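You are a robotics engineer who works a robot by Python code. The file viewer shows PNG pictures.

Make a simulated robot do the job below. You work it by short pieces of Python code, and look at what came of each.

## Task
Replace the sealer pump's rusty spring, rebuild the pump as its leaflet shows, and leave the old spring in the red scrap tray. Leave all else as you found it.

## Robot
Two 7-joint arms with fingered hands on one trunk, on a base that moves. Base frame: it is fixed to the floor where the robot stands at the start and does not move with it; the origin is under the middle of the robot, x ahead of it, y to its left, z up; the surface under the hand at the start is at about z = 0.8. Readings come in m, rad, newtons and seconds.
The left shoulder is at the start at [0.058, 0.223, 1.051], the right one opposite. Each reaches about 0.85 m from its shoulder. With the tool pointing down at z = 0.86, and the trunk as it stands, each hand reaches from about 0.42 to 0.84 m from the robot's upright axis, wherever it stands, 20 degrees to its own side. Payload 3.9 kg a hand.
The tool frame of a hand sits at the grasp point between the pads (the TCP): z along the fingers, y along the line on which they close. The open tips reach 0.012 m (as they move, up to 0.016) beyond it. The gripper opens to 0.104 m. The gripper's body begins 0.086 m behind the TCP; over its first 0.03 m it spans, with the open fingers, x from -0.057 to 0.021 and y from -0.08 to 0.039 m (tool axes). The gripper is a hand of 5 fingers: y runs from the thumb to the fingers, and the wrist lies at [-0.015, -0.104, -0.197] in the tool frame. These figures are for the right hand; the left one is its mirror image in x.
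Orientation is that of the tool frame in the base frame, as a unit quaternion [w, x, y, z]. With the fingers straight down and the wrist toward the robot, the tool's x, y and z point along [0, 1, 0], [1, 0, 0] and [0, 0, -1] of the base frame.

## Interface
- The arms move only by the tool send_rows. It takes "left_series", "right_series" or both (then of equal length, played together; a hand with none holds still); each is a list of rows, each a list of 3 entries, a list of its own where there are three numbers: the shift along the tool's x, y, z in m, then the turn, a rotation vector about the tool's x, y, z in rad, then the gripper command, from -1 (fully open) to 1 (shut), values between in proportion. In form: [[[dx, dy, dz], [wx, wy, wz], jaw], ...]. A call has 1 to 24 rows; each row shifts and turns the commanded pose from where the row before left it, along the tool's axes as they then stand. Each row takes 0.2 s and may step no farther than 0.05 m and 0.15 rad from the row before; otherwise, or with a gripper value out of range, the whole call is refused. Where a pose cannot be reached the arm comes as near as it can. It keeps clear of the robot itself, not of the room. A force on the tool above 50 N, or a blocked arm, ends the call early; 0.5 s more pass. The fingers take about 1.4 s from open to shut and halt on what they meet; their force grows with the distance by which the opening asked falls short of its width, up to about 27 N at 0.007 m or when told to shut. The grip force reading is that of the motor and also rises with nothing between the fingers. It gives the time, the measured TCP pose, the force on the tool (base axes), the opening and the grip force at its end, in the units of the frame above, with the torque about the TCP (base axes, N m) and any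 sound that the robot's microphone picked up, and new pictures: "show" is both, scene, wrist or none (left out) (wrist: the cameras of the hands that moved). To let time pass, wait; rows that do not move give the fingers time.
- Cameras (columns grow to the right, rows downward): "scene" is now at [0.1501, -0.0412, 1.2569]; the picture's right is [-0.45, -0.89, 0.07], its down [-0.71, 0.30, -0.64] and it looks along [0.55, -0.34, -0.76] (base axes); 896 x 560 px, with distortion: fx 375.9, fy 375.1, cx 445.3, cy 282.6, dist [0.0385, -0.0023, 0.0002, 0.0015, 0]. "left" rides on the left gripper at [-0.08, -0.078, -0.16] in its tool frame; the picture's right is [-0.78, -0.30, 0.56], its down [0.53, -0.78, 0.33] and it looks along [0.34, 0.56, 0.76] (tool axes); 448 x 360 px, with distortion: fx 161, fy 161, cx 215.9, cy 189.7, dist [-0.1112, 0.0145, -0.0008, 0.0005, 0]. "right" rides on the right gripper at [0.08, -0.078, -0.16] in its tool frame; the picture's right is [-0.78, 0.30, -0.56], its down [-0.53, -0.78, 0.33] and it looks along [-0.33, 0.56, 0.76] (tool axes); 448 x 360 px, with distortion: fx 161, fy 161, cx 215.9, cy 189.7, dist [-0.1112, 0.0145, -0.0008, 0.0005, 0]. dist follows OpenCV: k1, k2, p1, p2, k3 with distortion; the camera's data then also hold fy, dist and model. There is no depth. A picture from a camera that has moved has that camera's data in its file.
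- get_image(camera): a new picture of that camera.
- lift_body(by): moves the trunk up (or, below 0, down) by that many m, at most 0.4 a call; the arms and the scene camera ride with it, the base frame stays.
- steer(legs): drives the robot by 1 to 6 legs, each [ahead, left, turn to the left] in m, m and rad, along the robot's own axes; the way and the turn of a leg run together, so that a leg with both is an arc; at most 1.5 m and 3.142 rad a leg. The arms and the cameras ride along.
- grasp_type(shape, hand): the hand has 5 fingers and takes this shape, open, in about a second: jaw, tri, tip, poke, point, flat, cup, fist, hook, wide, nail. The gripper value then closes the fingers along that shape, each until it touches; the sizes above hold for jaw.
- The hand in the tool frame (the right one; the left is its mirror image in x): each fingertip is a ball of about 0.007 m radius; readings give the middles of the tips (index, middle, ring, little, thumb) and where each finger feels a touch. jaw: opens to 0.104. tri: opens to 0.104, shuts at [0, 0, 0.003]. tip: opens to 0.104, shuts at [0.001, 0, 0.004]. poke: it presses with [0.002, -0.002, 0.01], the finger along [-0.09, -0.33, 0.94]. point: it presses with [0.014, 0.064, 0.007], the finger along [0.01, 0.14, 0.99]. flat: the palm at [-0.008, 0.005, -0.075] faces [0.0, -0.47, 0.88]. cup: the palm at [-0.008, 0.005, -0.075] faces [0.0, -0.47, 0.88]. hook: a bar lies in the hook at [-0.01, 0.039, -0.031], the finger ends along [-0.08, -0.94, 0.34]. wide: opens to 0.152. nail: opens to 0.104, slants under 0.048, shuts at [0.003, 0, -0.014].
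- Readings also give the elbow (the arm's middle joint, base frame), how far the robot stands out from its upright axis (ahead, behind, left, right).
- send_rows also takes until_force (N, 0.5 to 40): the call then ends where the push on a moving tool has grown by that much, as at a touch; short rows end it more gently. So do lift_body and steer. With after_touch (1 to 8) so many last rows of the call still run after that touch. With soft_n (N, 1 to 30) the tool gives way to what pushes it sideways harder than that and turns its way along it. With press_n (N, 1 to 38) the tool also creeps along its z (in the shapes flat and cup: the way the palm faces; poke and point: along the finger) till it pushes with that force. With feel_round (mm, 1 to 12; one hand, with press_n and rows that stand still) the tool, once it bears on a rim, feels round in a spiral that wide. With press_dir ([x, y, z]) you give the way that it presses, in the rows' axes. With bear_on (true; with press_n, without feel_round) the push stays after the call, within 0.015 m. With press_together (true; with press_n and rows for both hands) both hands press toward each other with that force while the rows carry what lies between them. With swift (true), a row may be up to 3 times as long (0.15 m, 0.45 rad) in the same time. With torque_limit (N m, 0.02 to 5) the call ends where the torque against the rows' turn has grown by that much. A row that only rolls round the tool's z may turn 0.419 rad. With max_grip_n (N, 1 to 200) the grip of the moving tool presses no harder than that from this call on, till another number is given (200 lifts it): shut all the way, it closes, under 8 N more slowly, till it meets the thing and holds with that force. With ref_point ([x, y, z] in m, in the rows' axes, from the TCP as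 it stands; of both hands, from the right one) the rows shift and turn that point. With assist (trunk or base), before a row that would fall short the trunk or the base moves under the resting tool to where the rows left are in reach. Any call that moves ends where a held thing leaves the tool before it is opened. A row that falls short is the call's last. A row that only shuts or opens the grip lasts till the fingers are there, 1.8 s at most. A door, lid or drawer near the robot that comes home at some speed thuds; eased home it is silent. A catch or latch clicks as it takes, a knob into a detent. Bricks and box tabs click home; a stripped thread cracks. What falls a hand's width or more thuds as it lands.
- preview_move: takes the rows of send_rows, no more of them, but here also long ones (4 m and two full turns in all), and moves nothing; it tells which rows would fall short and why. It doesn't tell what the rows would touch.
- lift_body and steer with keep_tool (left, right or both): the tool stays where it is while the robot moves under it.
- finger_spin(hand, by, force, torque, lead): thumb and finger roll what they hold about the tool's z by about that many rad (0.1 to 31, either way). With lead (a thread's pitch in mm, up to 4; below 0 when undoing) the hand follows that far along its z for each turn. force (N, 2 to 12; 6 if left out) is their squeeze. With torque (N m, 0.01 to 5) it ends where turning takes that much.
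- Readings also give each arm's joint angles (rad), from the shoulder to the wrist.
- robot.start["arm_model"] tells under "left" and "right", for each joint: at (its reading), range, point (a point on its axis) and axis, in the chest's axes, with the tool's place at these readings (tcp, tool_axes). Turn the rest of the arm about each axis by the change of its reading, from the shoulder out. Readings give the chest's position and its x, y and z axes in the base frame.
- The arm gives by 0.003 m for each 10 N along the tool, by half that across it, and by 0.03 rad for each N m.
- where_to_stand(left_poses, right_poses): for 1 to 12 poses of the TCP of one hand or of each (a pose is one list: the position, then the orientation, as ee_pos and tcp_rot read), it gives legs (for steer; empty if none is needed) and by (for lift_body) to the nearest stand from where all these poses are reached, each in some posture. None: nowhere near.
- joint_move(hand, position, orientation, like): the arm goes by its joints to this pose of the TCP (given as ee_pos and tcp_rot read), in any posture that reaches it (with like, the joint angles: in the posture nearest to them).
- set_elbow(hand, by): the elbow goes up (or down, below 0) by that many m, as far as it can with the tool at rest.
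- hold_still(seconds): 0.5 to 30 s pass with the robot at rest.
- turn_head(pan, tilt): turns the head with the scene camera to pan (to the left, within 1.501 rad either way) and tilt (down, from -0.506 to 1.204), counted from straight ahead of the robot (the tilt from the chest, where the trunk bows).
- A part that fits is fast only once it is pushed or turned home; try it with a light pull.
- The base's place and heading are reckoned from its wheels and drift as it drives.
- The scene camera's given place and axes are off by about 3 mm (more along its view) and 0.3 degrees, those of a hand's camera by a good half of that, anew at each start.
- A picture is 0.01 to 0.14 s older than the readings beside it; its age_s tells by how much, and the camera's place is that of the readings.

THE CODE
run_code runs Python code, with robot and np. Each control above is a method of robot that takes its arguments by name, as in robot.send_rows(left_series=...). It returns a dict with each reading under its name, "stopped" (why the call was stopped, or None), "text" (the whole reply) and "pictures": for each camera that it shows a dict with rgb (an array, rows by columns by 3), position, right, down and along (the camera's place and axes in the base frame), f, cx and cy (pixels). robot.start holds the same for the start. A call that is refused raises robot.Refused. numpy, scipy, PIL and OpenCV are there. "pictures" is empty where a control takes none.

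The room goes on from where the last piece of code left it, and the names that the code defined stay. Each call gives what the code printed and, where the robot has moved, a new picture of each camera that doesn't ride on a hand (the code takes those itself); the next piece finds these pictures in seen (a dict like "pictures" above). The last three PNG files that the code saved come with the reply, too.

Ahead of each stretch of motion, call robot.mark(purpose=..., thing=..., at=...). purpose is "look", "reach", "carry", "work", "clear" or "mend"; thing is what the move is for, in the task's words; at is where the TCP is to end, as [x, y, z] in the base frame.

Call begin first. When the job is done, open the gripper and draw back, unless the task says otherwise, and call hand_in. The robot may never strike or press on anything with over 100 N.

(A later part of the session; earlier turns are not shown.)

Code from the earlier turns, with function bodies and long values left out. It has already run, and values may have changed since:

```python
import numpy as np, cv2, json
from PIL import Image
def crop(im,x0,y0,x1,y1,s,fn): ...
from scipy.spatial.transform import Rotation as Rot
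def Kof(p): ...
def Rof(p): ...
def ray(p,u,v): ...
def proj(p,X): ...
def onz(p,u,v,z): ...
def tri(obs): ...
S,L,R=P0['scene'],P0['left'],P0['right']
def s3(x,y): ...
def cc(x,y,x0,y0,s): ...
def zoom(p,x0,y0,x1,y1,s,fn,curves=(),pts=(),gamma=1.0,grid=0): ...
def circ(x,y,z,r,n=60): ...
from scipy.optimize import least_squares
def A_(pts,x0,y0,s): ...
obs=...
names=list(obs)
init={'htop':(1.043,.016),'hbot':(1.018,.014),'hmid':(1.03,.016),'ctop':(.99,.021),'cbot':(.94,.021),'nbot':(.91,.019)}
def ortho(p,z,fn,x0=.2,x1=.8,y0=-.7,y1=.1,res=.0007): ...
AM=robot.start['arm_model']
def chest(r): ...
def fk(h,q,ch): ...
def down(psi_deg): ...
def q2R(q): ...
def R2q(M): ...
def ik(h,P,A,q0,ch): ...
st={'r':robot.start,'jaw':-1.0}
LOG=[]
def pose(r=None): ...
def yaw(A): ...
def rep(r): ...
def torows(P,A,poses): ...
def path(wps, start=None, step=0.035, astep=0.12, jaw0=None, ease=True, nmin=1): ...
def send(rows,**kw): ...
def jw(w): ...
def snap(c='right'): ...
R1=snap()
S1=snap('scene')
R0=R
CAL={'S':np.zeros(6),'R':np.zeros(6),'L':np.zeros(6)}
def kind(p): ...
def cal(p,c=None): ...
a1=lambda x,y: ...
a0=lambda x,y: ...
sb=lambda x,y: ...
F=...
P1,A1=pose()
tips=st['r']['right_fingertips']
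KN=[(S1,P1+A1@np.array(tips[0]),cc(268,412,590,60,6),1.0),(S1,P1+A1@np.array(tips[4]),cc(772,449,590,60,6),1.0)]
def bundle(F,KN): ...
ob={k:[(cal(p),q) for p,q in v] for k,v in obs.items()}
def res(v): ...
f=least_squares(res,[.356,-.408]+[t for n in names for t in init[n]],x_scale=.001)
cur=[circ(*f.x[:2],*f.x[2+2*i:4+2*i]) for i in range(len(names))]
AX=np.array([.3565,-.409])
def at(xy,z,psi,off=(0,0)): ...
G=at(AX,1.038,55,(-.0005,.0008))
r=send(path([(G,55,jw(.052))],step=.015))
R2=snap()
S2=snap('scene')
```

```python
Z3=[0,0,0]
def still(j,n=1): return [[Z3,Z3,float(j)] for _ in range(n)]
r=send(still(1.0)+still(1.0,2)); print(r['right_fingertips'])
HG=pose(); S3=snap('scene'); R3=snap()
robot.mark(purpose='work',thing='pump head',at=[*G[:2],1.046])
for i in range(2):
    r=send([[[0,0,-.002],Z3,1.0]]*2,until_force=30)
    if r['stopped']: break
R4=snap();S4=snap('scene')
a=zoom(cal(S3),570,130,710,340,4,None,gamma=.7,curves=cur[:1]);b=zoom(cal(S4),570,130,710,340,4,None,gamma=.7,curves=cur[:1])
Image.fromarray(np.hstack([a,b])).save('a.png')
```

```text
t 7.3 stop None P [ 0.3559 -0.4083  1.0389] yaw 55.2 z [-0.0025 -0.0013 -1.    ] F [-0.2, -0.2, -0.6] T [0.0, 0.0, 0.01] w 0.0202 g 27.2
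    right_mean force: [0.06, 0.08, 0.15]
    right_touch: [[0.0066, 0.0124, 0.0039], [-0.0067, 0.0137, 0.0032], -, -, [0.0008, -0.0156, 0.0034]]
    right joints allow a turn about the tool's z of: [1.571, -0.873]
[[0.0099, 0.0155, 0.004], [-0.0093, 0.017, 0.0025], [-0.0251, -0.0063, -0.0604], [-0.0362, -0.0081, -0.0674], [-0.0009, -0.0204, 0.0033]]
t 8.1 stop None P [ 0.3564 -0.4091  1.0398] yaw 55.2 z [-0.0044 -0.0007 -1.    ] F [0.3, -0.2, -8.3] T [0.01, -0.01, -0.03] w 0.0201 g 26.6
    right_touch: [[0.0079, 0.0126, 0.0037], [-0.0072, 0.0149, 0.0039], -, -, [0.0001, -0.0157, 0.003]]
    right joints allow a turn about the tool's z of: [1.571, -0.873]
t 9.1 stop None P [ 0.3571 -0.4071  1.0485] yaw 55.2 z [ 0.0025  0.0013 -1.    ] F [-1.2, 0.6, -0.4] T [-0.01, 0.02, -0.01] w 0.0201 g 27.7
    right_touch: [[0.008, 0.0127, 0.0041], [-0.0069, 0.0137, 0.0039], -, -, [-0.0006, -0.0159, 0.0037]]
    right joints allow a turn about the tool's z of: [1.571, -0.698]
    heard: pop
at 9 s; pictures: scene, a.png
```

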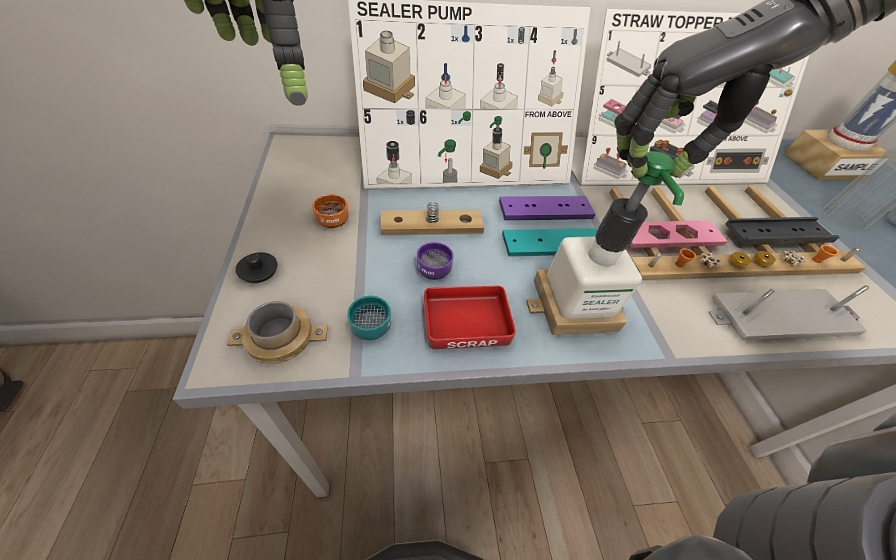

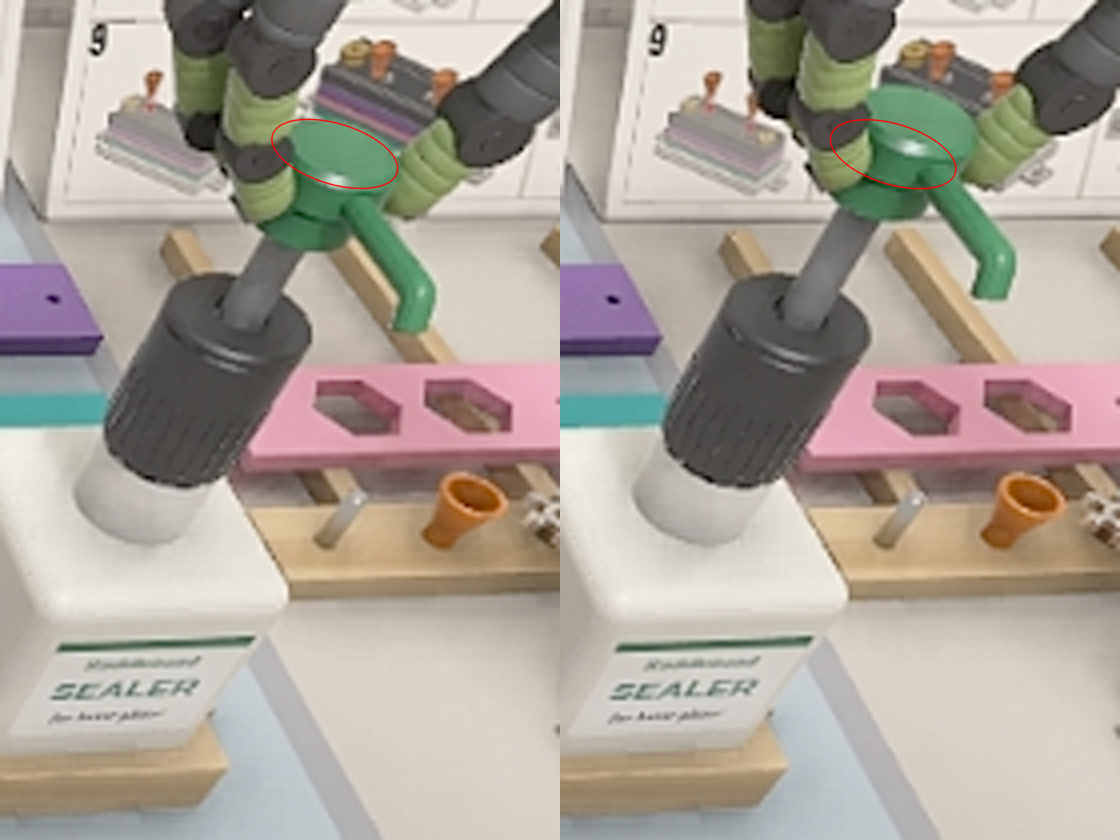

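```python
r=st['r']; print(r['right_elbow'],r['right_joint angles'],[l['right_elbow'] for l in LOG])
def links(q,ch,h='right'):
    m=AM[h]; Rm=np.eye(3); t=np.zeros(3); out=[]
    for i in range(7):
        a=np.array(m['axis'][i]);a=a/np.linalg.norm(a);pt=np.array(m['point'][i])
        out.append(ch[0]+ch[1]@(Rm@pt+t))
        Ri=Rot.from_rotvec(a*(q[i]-m['at'][i])).as_matrix()
        t=t+Rm@(pt-Ri@pt); Rm=Rm@Ri
    return np.array(out)
def segd(a,b,top=1.04):
    s=np.linspace(0,1,30)[:,None]; X=a+(b-a)*s
    return np.min(np.hypot(np.hypot(X[:,0]-AX[0],X[:,1]-AX[1]),np.maximum(0,X[:,2]-top)))
def track(wps,q,ch,start):
    P,A=start; rows=path(wps,start=start); m=[9,9,9]
    for d,w,j in rows:
        P=P+A@np.array(d); A=A@Rot.from_rotvec(w).as_matrix()
        q,e=ik('right',P,A,q,ch); Lk=links(q,ch)
        m=np.minimum(m,[segd(Lk[3],Lk[5]),segd(Lk[5],P+A@[-.015,-.02,-.1]),segd(P+A@[.08,-.078,-.16],Lk[5])])
    return q,e,m,Lk[3],Lk[5]
pv=robot.preview_move(right_series=path([([*AX,1.075],55,1),([.5,-.325,1.0],20,1),([.5,-.325,.82],20,1)]))
print({k:v for k,v in pv.items()})
q=np.array(r['right_joint angles'])
for dz in [0,.15]:
    ch=chest(r); ch=(ch[0]+[0,0,dz],ch[1]); s0=(np.array([*AX,1.075]),down(55)); qq,_=ik('right',*s0,q,ch)
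    for xy in [(.5,-.325),(.56,-.14),(.63,-.228),(.40,-.24)]:
        for psi in [-20,20,55]:
            o=track([([*xy,1.0],psi,1),([*xy,.82],psi,1)],qq,ch,s0); print(dz,xy,psi,'err %.3f'%o[1],'clear',o[2],'E',o[3],'W',o[4])
ortho(cal(S),.80,'c.png')
```

```text
[0.0703, -0.5511, 1.0601] [1.845, 1.574, -1.016, 1.81, 2.135, -1.669, -0.524] [[0.1492, -0.533, 1.1124], [0.1039, -0.5465, 1.0703], [0.0661, -0.5492, 1.0641], [0.0661, -0.5492, 1.0641], [0.067, -0.5481, 1.0631], [0.0703, -0.5511, 1.0601]]
{'stopped': None, 'text': 'every row is in reach\nright fingertips at the last pose, as now bent (base frame): [[0.512, -0.313, 0.813], [0.52, -0.33, 0.814], [0.505, -0.352, 0.883], [0.508, -0.364, 0.888], [0.48, -0.335, 0.814]]', 'every row is in reach': '', 'right fingertips at the last pose, as now bent (base frame)': [[0.512, -0.313, 0.813], [0.52, -0.33, 0.814], [0.505, -0.352, 0.883], [0.508, -0.364, 0.888], [0.48, -0.335, 0.814]], 'pictures': {}}
0 (0.5, -0.325) -20 err 0.000 clear [0.0433 0.113  0.113 ] E [ 0.1882 -0.5232  1.0218] W [ 0.3967 -0.3034  1.0172]
0 (0.5, -0.325) 20 err 0.000 clear [0.0024 0.061  0.061 ] E [ 0.1514 -0.5372  1.0272] W [ 0.407  -0.3748  1.0172]
0 (0.5, -0.325) 55 err 0.000 clear [0.0446 0.0965 0.0676] E [ 0.1704 -0.5299  1.0174] W [ 0.4525 -0.4191  1.0172]
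0 (0.56, -0.14) -20 err 0.000 clear [0.0245 0.1356 0.2152] E [ 0.3349 -0.3958  1.0229] W [ 0.4567 -0.1184  1.0172]
0 (0.56, -0.14) 20 err 0.000 clear [0.0281 0.1362 0.2119] E [ 0.2985 -0.4415  1.0076] W [ 0.467  -0.1898  1.0172]
0 (0.56, -0.14) 55 err 0.000 clear [0.016  0.1364 0.2082] E [ 0.2944 -0.4435  0.996 ] W [ 0.5124 -0.2341  1.0172]
0 (0.63, -0.228) -20 err 0.000 clear [0.019  0.1368 0.2078] E [ 0.315  -0.4232  1.0151] W [ 0.5267 -0.2064  1.0172]
0 (0.63, -0.228) 20 err 0.000 clear [0.0055 0.1378 0.2027] E [ 0.2889 -0.4514  1.0057] W [ 0.537  -0.2778  1.0172]
0 (0.63, -0.228) 55 err 0.000 clear [0.0042 0.1382 0.1964] E [ 0.302  -0.4346  0.9945] W [ 0.5825 -0.3221  1.0172]
0 (0.4, -0.24) -20 err 0.000 clear [0.1085 0.1341 0.1997] E [ 0.2144 -0.5101  1.0198] W [ 0.2967 -0.2184  1.0172]
0 (0.4, -0.24) 20 err 0.000 clear [0.1075 0.1289 0.129 ] E [ 0.1381 -0.5411  1.0297] W [ 0.307  -0.2898  1.0172]
0 (0.4, -0.24) 55 err 0.000 clear [0.0572 0.075  0.075 ] E [ 0.1328 -0.5425  1.0305] W [ 0.3524 -0.3341  1.0172]
0.15 (0.5, -0.325) -20 err 0.000 clear [0.0465 0.113  0.113 ] E [ 0.2002 -0.5085  1.1228] W [ 0.3967 -0.3034  1.0172]
0.15 (0.5, -0.325) 20 err 0.000 clear [0.0047 0.061  0.061 ] E [ 0.1735 -0.5244  1.1395] W [ 0.407  -0.3748  1.0172]
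0.15 (0.5, -0.325) 55 err 0.000 clear [0.0447 0.0965 0.0676] E [ 0.1899 -0.5161  1.1334] W [ 0.4525 -0.4191  1.0172]
0.15 (0.56, -0.14) -20 err 0.000 clear [0.0686 0.1356 0.2152] E [ 0.3245 -0.3802  1.0934] W [ 0.4567 -0.1184  1.0172]
0.15 (0.56, -0.14) 20 err 0.000 clear [0.0577 0.1362 0.2119] E [ 0.2932 -0.4254  1.0953] W [ 0.467  -0.1898  1.0172]
0.15 (0.56, -0.14) 55 err 0.000 clear [0.0507 0.1364 0.2082] E [ 0.2943 -0.4271  1.101 ] W [ 0.5124 -0.2341  1.0172]
0.15 (0.63, -0.228) -20 err 0.000 clear [0.0609 0.1368 0.2078] E [ 0.3124 -0.4036  1.1009] W [ 0.5267 -0.2064  1.0172]
0.15 (0.63, -0.228) 20 err 0.000 clear [0.0465 0.1378 0.2027] E [ 0.2922 -0.4322  1.1069] W [ 0.537  -0.2778  1.0172]
0.15 (0.63, -0.228) 55 err 0.000 clear [0.0429 0.1382 0.1964] E [ 0.3041 -0.4123  1.0961] W [ 0.5825 -0.3221  1.0172]
0.15 (0.4, -0.24) -20 err 0.000 clear [0.1159 0.1341 0.1997] E [ 0.2111 -0.4963  1.1026] W [ 0.2967 -0.2184  1.0172]
0.15 (0.4, -0.24) 20 err 0.000 clear [0.1054 0.1289 0.129 ] E [ 0.1583 -0.528   1.1311] W [ 0.307  -0.2898  1.0172]
0.15 (0.4, -0.24) 55 err 0.000 clear [0.0555 0.075  0.075 ] E [ 0.1593 -0.5304  1.1438] W [ 0.3524 -0.3341  1.0172]
at 9 s; pictures: scene, c.png
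```

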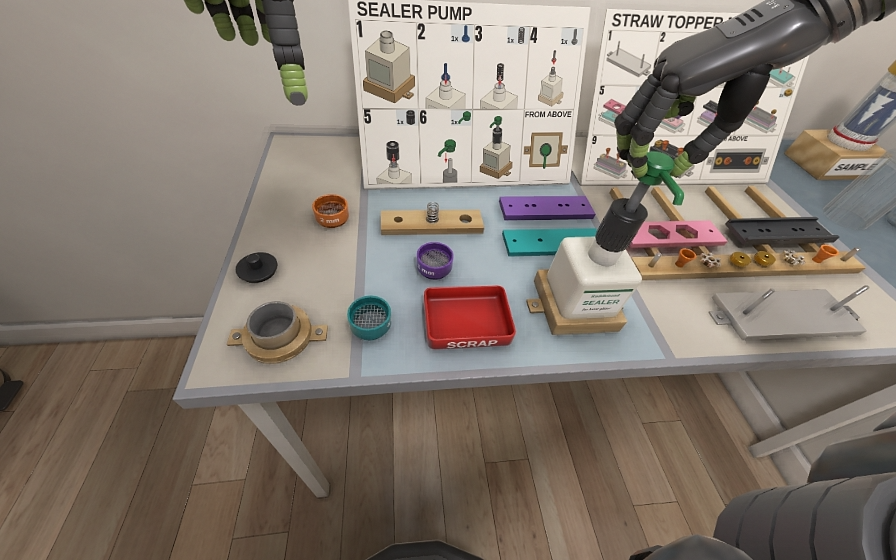

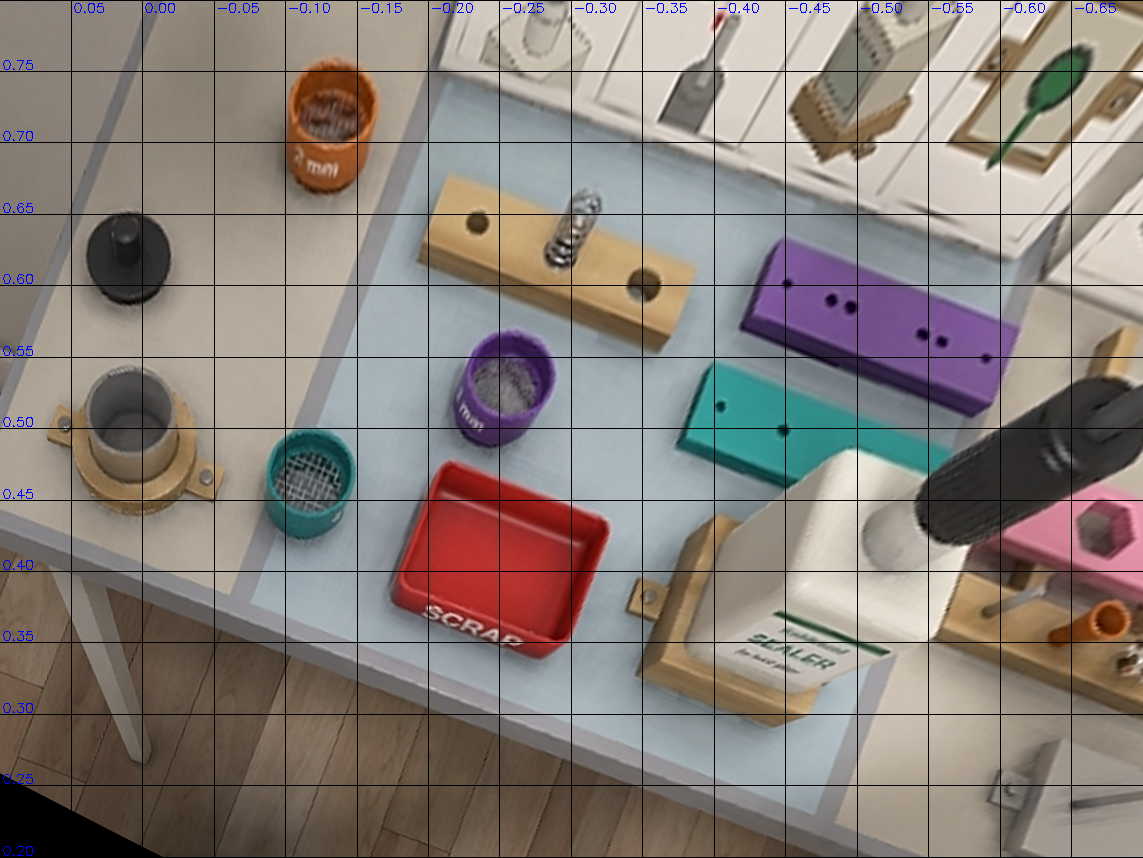

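```python
ortho(cal(R1),.80,'a.png',x0=.15,x1=.5,y0=-.72,y1=-.35,res=.0004)
ortho(cal(S),.80,'b.png',x0=.15,x1=.5,y0=-.72,y1=-.35,res=.0004)
print(tri([(cal(S),*cc(797,570,500,140,5)),(cal(R1),*s3(512,912))]))
print(tri([(cal(S),*cc(760,625,500,140,5)),(cal(R1),*s3(505,908))]))
q=np.array(r['right_joint angles']);ch=chest(r)
for xy,psi in [((.262,-.522),40),((.262,-.522),20),((.318,-.535),60),((.318,-.535),90)]:
    o=track([([*AX,1.075],55,1),([*xy,1.02],psi,1),([*xy,.82],psi,1)],q,ch,pose()); print(xy,psi,'err %.3f'%o[1],'clear',o[2],'E',o[3],'W',o[4],o[0])
```

```text
(array([ 0.3612, -0.5645,  0.8484]), [array([0.2, 0.2]), array([ 0.1, -0.1])])
(array([ 0.3633, -0.5693,  0.8196]), [array([-0.4, -0.3]), array([-0.3,  0.2])])
(0.262, -0.522) 40 err 0.000 clear [0.23   0.1346 0.2222] E [-0.0979 -0.5116  1.0199] W [ 0.1917 -0.6006  1.0172] [ 1.9133  2.1325 -1.7535  1.8915  2.0157 -1.2012 -1.0354]
(0.262, -0.522) 20 err 0.000 clear [0.2288 0.1317 0.2055] E [-0.1238 -0.4945  1.0078] W [ 0.1691 -0.5718  1.0172] [ 1.952   2.232  -1.7618  2.0294  1.8064 -1.066  -0.6295]
(0.318, -0.535) 60 err 0.000 clear [0.2304 0.1353 0.2124] E [-0.0087 -0.5455  1.0556] W [ 0.2789 -0.6329  1.0172] [ 1.6537  1.8332 -1.6178  1.6061  2.2304 -1.2916 -1.411 ]
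(0.318, -0.535) 90 err 0.000 clear [0.2263 0.1317 0.2197] E [ 0.0555 -0.5487  1.098 ] W [ 0.3331 -0.6394  1.0172] [ 0.5322  1.7451 -0.6839  1.4407  2.4057 -1.4891 -1.9377]
at 9 s; pictures: a.png, b.png
```

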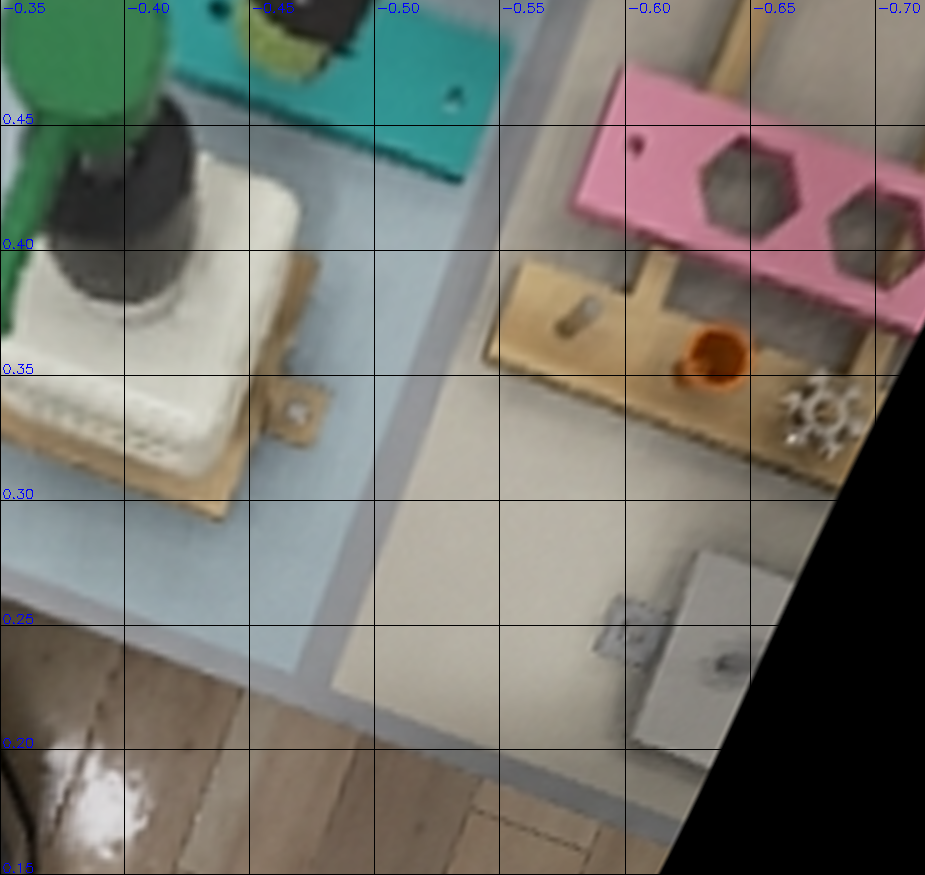

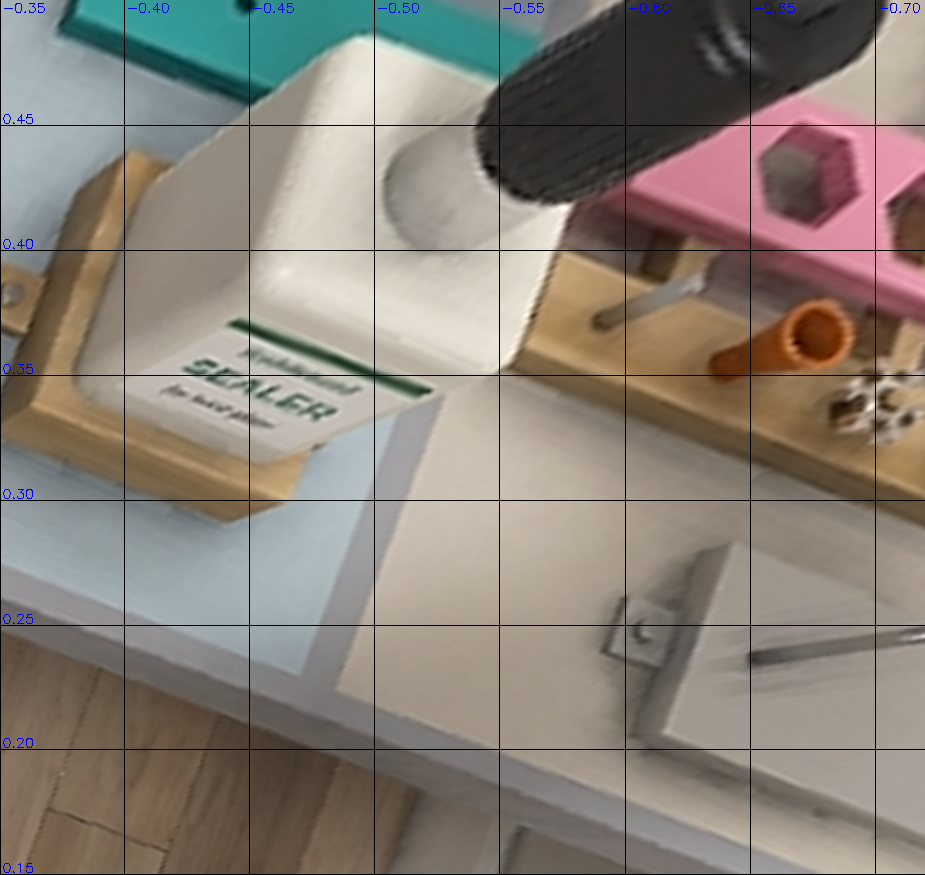

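```python
HP=np.array([.250,-.530]); HPSI=50
robot.mark(purpose='carry',thing='pump head',at=[*HP,.817])
P,A=pose()
rows=path([([P[0],P[1],1.066],55,1),([.335,-.435,1.078],55,1),([.275,-.505,1.03],52,1),([*HP,.92],HPSI,1),([*HP,.828],HPSI,1)],step=.03)
print(len(rows))
r=send(rows)
R5=snap();S5=snap('scene')
r=send([[[0,0,.003],Z3,1.0]]*6,until_force=2.5)
R6=snap();S6=snap('scene')
zoom(cal(S6),620,250,760,380,7,'a.png',gamma=.7)
zoom(cal(R6),130,150,290,290,7,'b.png',gamma=.7)
zoom(cal(S6),575,150,695,280,8,'c.png',gamma=0.65,curves=cur[3:4])
```

```text
13
t 12.2 stop None P [ 0.2481 -0.5307  0.8254] yaw 49.9 z [-0.0031  0.0033 -1.    ] F [0.8, -0.1, 0.6] T [-0.02, 0.02, -0.02] w 0.02 g 27.3
    right_touch: [[0.0078, 0.0127, 0.0042], [-0.0069, 0.0139, 0.0034], -, -, [0.0008, -0.016, 0.0029]]
    right joints allow a turn about the tool's z of: [3.491, -1.571]
t 13.7 stop stopped in row 5 (right hand): the force on the tool changed by as much as was asked; the commanded pose now lies on the row's line, as far along as the tool got P [ 0.2482 -0.5323  0.8176] yaw 49.9 z [-0.0038  0.0014 -1.    ] F [0.3, -0.6, 0.9] T [-0.03, 0.03, -0.03] w 0.0199 g 26.5
    right_touch: [[0.008, 0.013, 0.0046], [-0.0073, 0.0127, 0.0027], -, -, [0.0006, -0.0155, 0.0027]]
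    right joints allow a turn about the tool's z of: [3.491, -2.269]
    stopped in row 5 (right hand): the force on the tool changed by as much as was asked; the commanded pose now lies on the row's line, as far along as the tool got
at 14 s; pictures: scene, a.png, b.png, c.png
```

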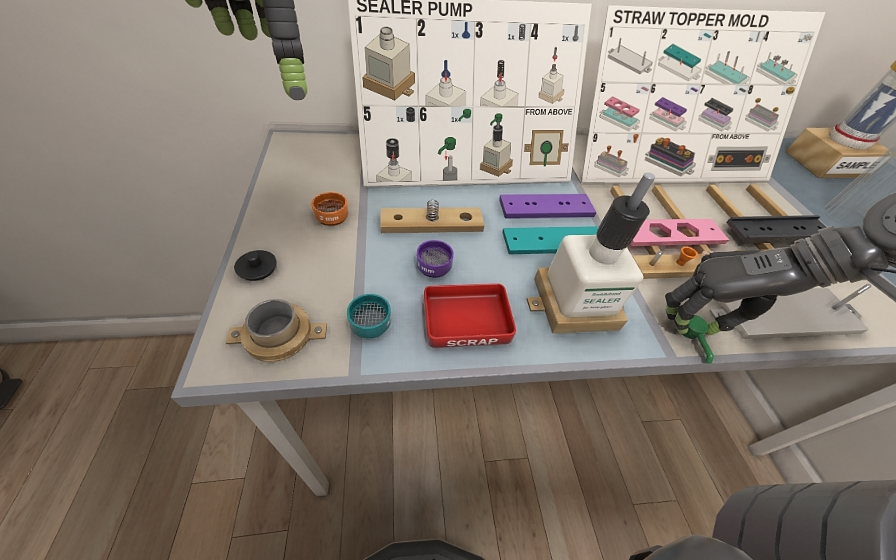

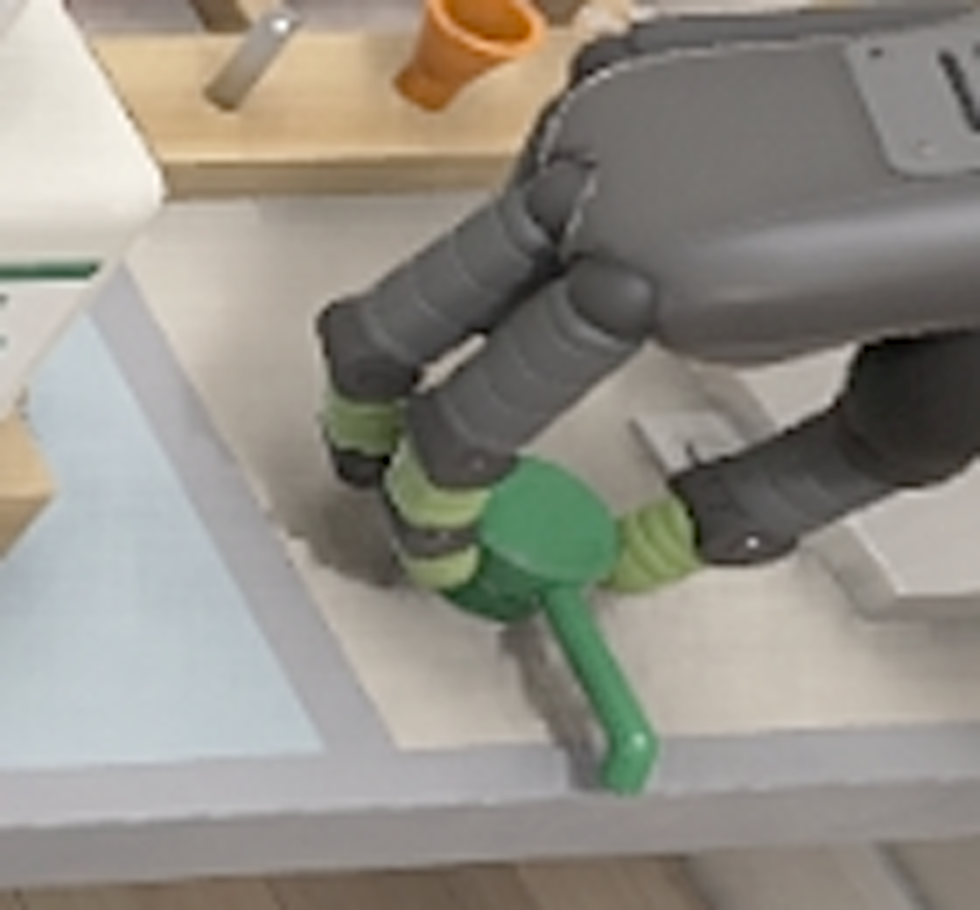

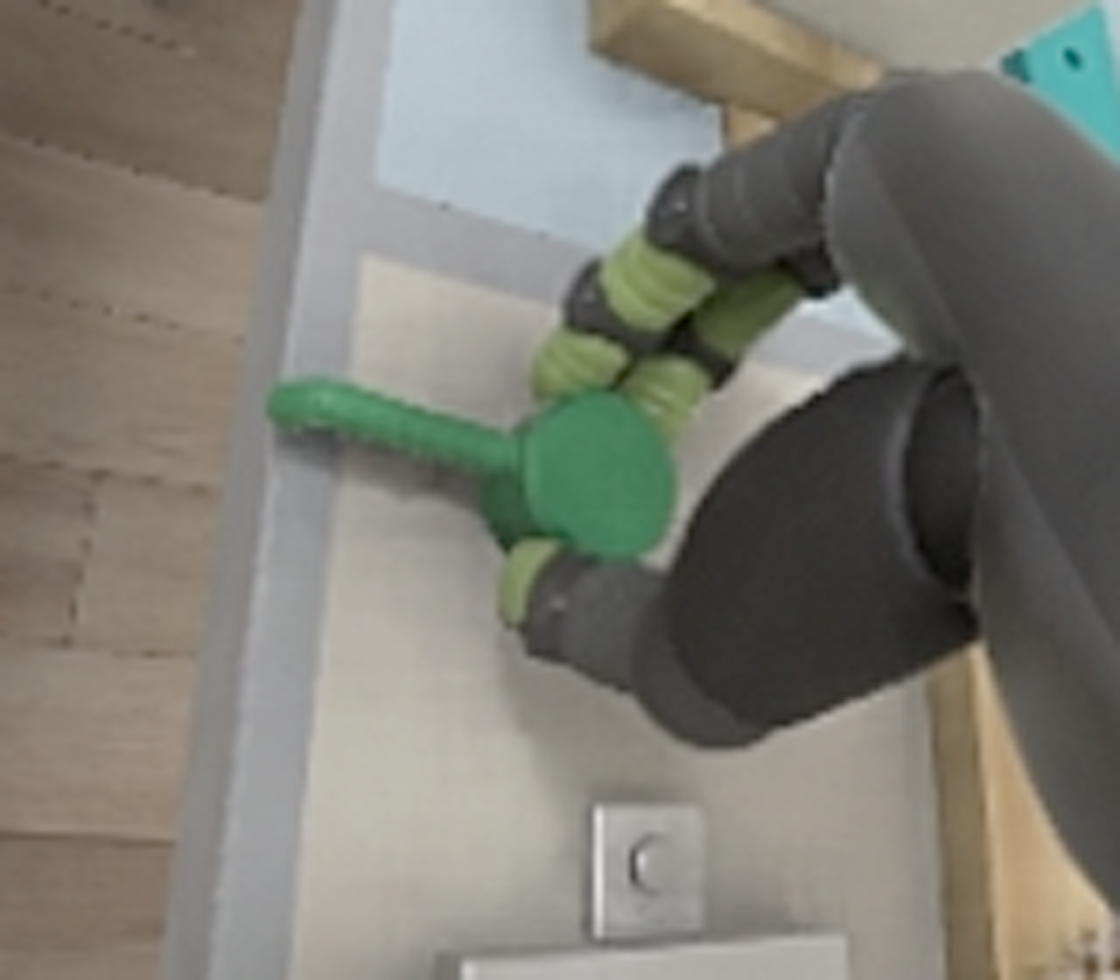

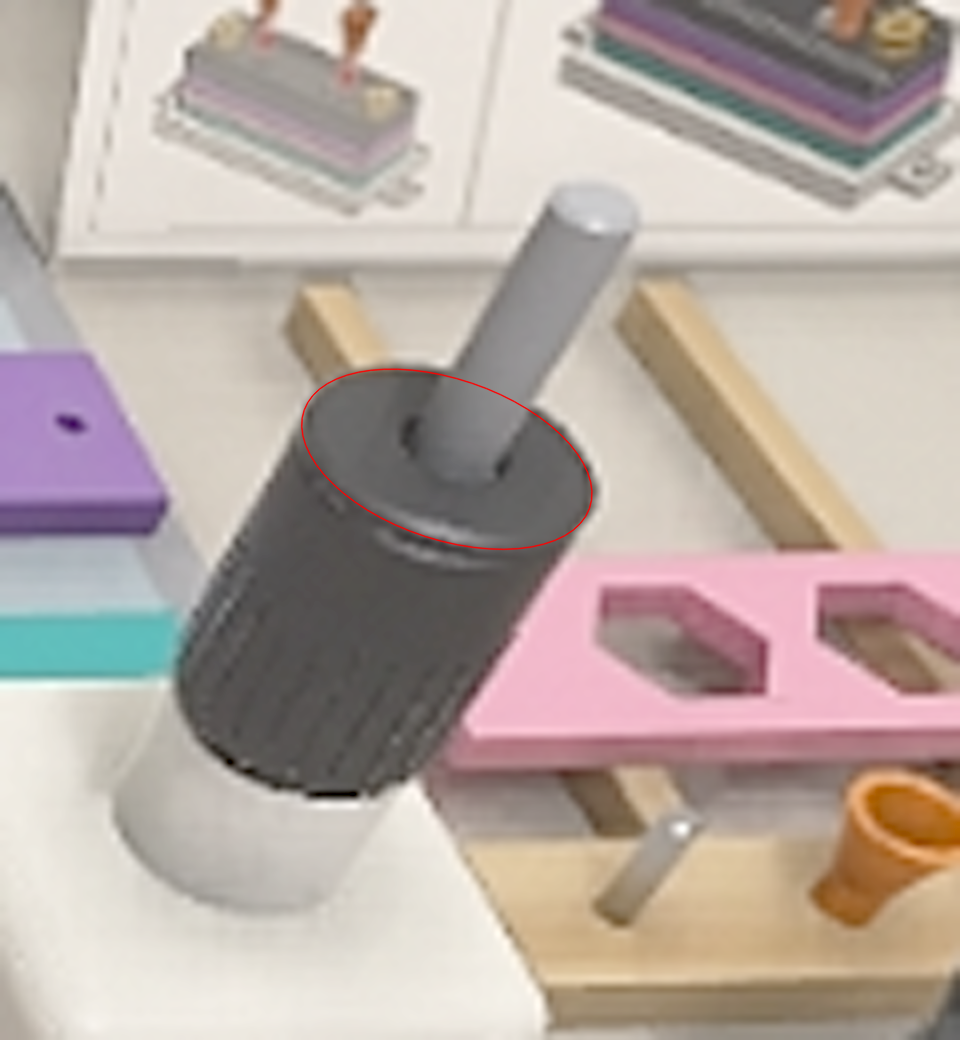

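```python
HREL=pose()
robot.mark(purpose='clear',thing='pump head',at=[*HP,.99])
r=send(still(jw(.052)))
r=send([[[0,0,-.012],Z3,jw(.054)],[[0,0,-.02],Z3,jw(.06)]])
R7=snap();S7=snap('scene')
r=rep(robot.lift_body(by=.14)); print(r['chest position'],r['chest axes'],r['right_elbow'],r['right_joint angles'])
R8=snap();S8=snap('scene')
zoom(cal(R7),130,150,290,290,7,'b.png',gamma=.7,curves=[circ(*HREL[0][:2],.8225,.016)])
o,d=ray(cal(S6),*cc(595,207,575,150,8)); t=((AX-o[:2])@d[:2])/(d[:2]@d[:2]); print('stem top',o+t*d)
for p0,p1 in [(-60,120),(-45,135),(-75,105)]:
    rows=path([([*AX,1.06],p0,0),([*AX,.975],p0,0)],step=.04,astep=.14)+[[Z3,[0,0,-np.radians(p1-p0)/9],0]]*9
    big=[rows[i] for i in range(len(rows))]
    rows=torows(*pose(),[(np.array([*AX,1.06]),down(p0),0),(np.array([*AX,.975]),down(p0),0)])+[[Z3,[0,0,-np.radians(p1-p0)/9],0]]*9
    print(p0,p1,robot.preview_move(right_series=rows)['text'])
```

```text
t 15.3 stop None P [ 0.2482 -0.5322  0.8173] yaw 49.9 z [-0.0031  0.0033 -1.    ] F [-0.2, 0.4, 0.7] T [-0.02, -0.02, -0.02] w 0.0516 g 0.1
    right_mean force: [0.12, 0.0, 0.49]
    right joints allow a turn about the tool's z of: [3.491, -2.269]
t 16.7 stop None P [ 0.248  -0.5301  0.8495] yaw 49.9 z [-0.0031  0.0033 -1.    ] F [-0.2, 0.6, 0.7] T [-0.03, -0.01, 0.0] w 0.0593 g 0.0
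    right joints allow a turn about the tool's z of: [3.491, -1.396]
t 19.0 stop None P [ 0.249  -0.5316  0.9895] yaw 49.9 z [ 0.0063 -0.0002 -1.    ] F [-1.4, -0.6, 0.0] T [0.0, 0.01, -0.01] w 0.0593 g 0.0
[-0.023, -0.0035, 1.1995] [[0.9997, 0.0001, -0.0232], [0.0, 1.0, 0.003], [0.0232, -0.003, 0.9997]] [-0.095, -0.5278, 1.2256] [1.391, 1.99, -1.494, 1.761, 2.244, -1.19, -1.262]
stem top [ 0.3565 -0.409   1.0308]
-60 120 every row is in reach
right fingertips at the last pose, as now bent (base frame): [[0.33, -0.382, 0.97], [0.346, -0.373, 0.97], [0.382, -0.403, 1.03], [0.392, -0.398, 1.035], [0.375, -0.442, 0.971]]
-45 135 every row is in reach
right fingertips at the last pose, as now bent (base frame): [[0.324, -0.389, 0.97], [0.337, -0.377, 0.97], [0.379, -0.396, 1.03], [0.388, -0.389, 1.035], [0.383, -0.436, 0.971]]
-75 105 every row is in reach
right fingertips at the last pose, as now bent (base frame): [[0.338, -0.376, 0.97], [0.356, -0.371, 0.97], [0.383, -0.409, 1.03], [0.394, -0.407, 1.035], [0.366, -0.446, 0.971]]
at 19 s; pictures: scene, b.png
```

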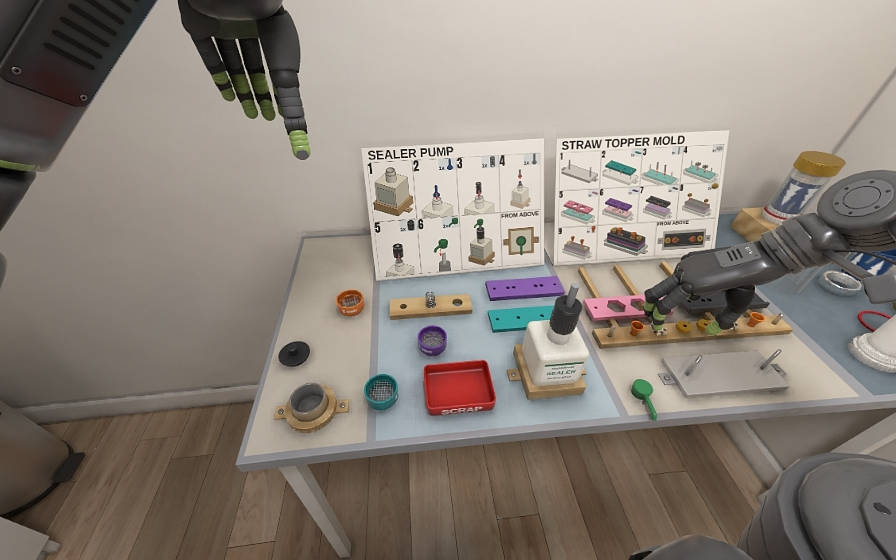

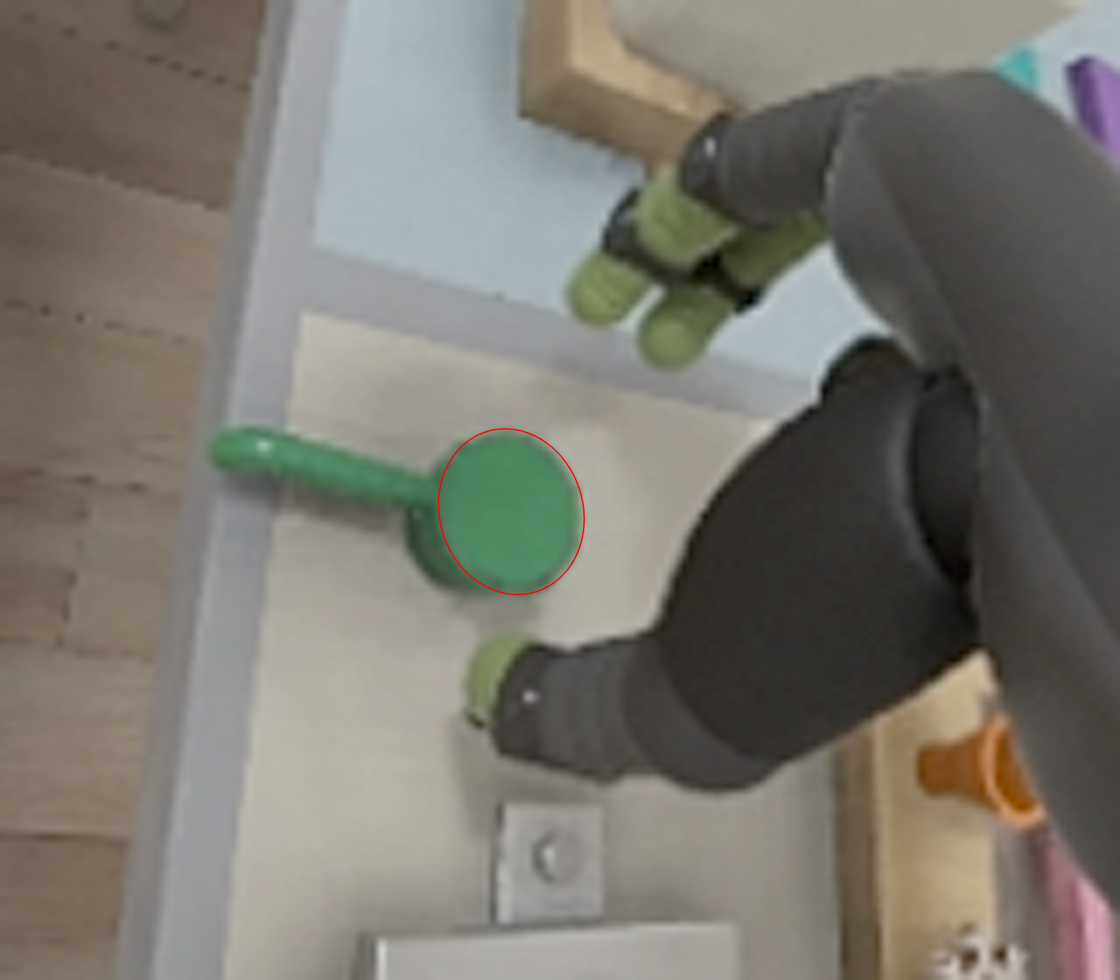

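```python
st['cmd']=(np.array([.2485,-.5313,.9895]),Rot.from_rotvec([0,-.001,0]).as_matrix()@down(49.9))
def cmd(): return st['cmd']
def apply(P,A,rows):
    for d,w,j in rows: P=P+A@np.array(d); A=A@Rot.from_rotvec(w).as_matrix()
    return P,A
def blend(c,m,g):
    return c[0]+g*(m[0]-c[0]), Rot.from_rotvec(g*Rot.from_matrix(m[1]@c[1].T).as_rotvec()).as_matrix()@c[1]
def go(rows,g=.35,**kw):
    for i in range(0,len(rows),24):
        ch=rows[i:i+24]; r=rep(robot.send_rows(right_series=ch,**kw)); st['jaw']=ch[-1][2]
        c=apply(*cmd(),ch); m=pose()
        if r['stopped'] or kw.get('press_n') or kw.get('soft_n'):
            c2=blend(c,m,.5); st['cmd']=(np.r_[c2[0][:2],m[0][2]],c2[1]) if np.linalg.norm(c[0][:2]-m[0][:2])<.003 and Rot.from_matrix(m[1]@c[1].T).magnitude()<.02 else m
        else:
            print('    meas-cmd mm',np.round((m[0]-c[0])*1000,1),'mrad',np.round(Rot.from_matrix(m[1]@c[1].T).as_rotvec()*1000,1))
            st['cmd']=blend(c,m,g)
        if r['stopped']: break
    return r
def mv(wps,step=.035,astep=.13,nmin=1,**kw): return go(path(wps,start=cmd(),step=step,astep=astep,nmin=nmin),**kw)
PS0=-55
G=at(AX,.975,PS0,(-.0005,.0006))
robot.mark(purpose='reach',thing='pump collar',at=G.tolist())
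r=mv([([.285,-.49,1.058],5,jw(.062)),([*G[:2],1.06],PS0+8,jw(.064)),([*G[:2],1.02],PS0,jw(.064))],astep=.135)
R9=snap();S9=snap('scene')
stem=[circ(*AX,1.031,.0055),circ(*AX,.9887,.0202),circ(*AX,.9377,.02)]
zoom(cal(R9),130,150,290,290,7,'a.png',gamma=.6,curves=stem)
zoom(cal(S9),500,220,660,380,7,'b.png',gamma=.6,curves=stem)
```

```text
t 22.9 stop None P [ 0.3561 -0.4093  1.0187] yaw -55.2 z [ 0.0031 -0.0032 -1.    ] F [0.0, -0.4, -0.3] T [-0.04, -0.02, -0.04] w 0.0634 g 0.0
    right joints allow a turn about the tool's z of: [0.175, -4.538]
    meas-cmd mm [-0.5 -1.1 -1.3] mrad [-3.2 -3.1 -3.4]
at 23 s; pictures: scene, a.png, b.png
```

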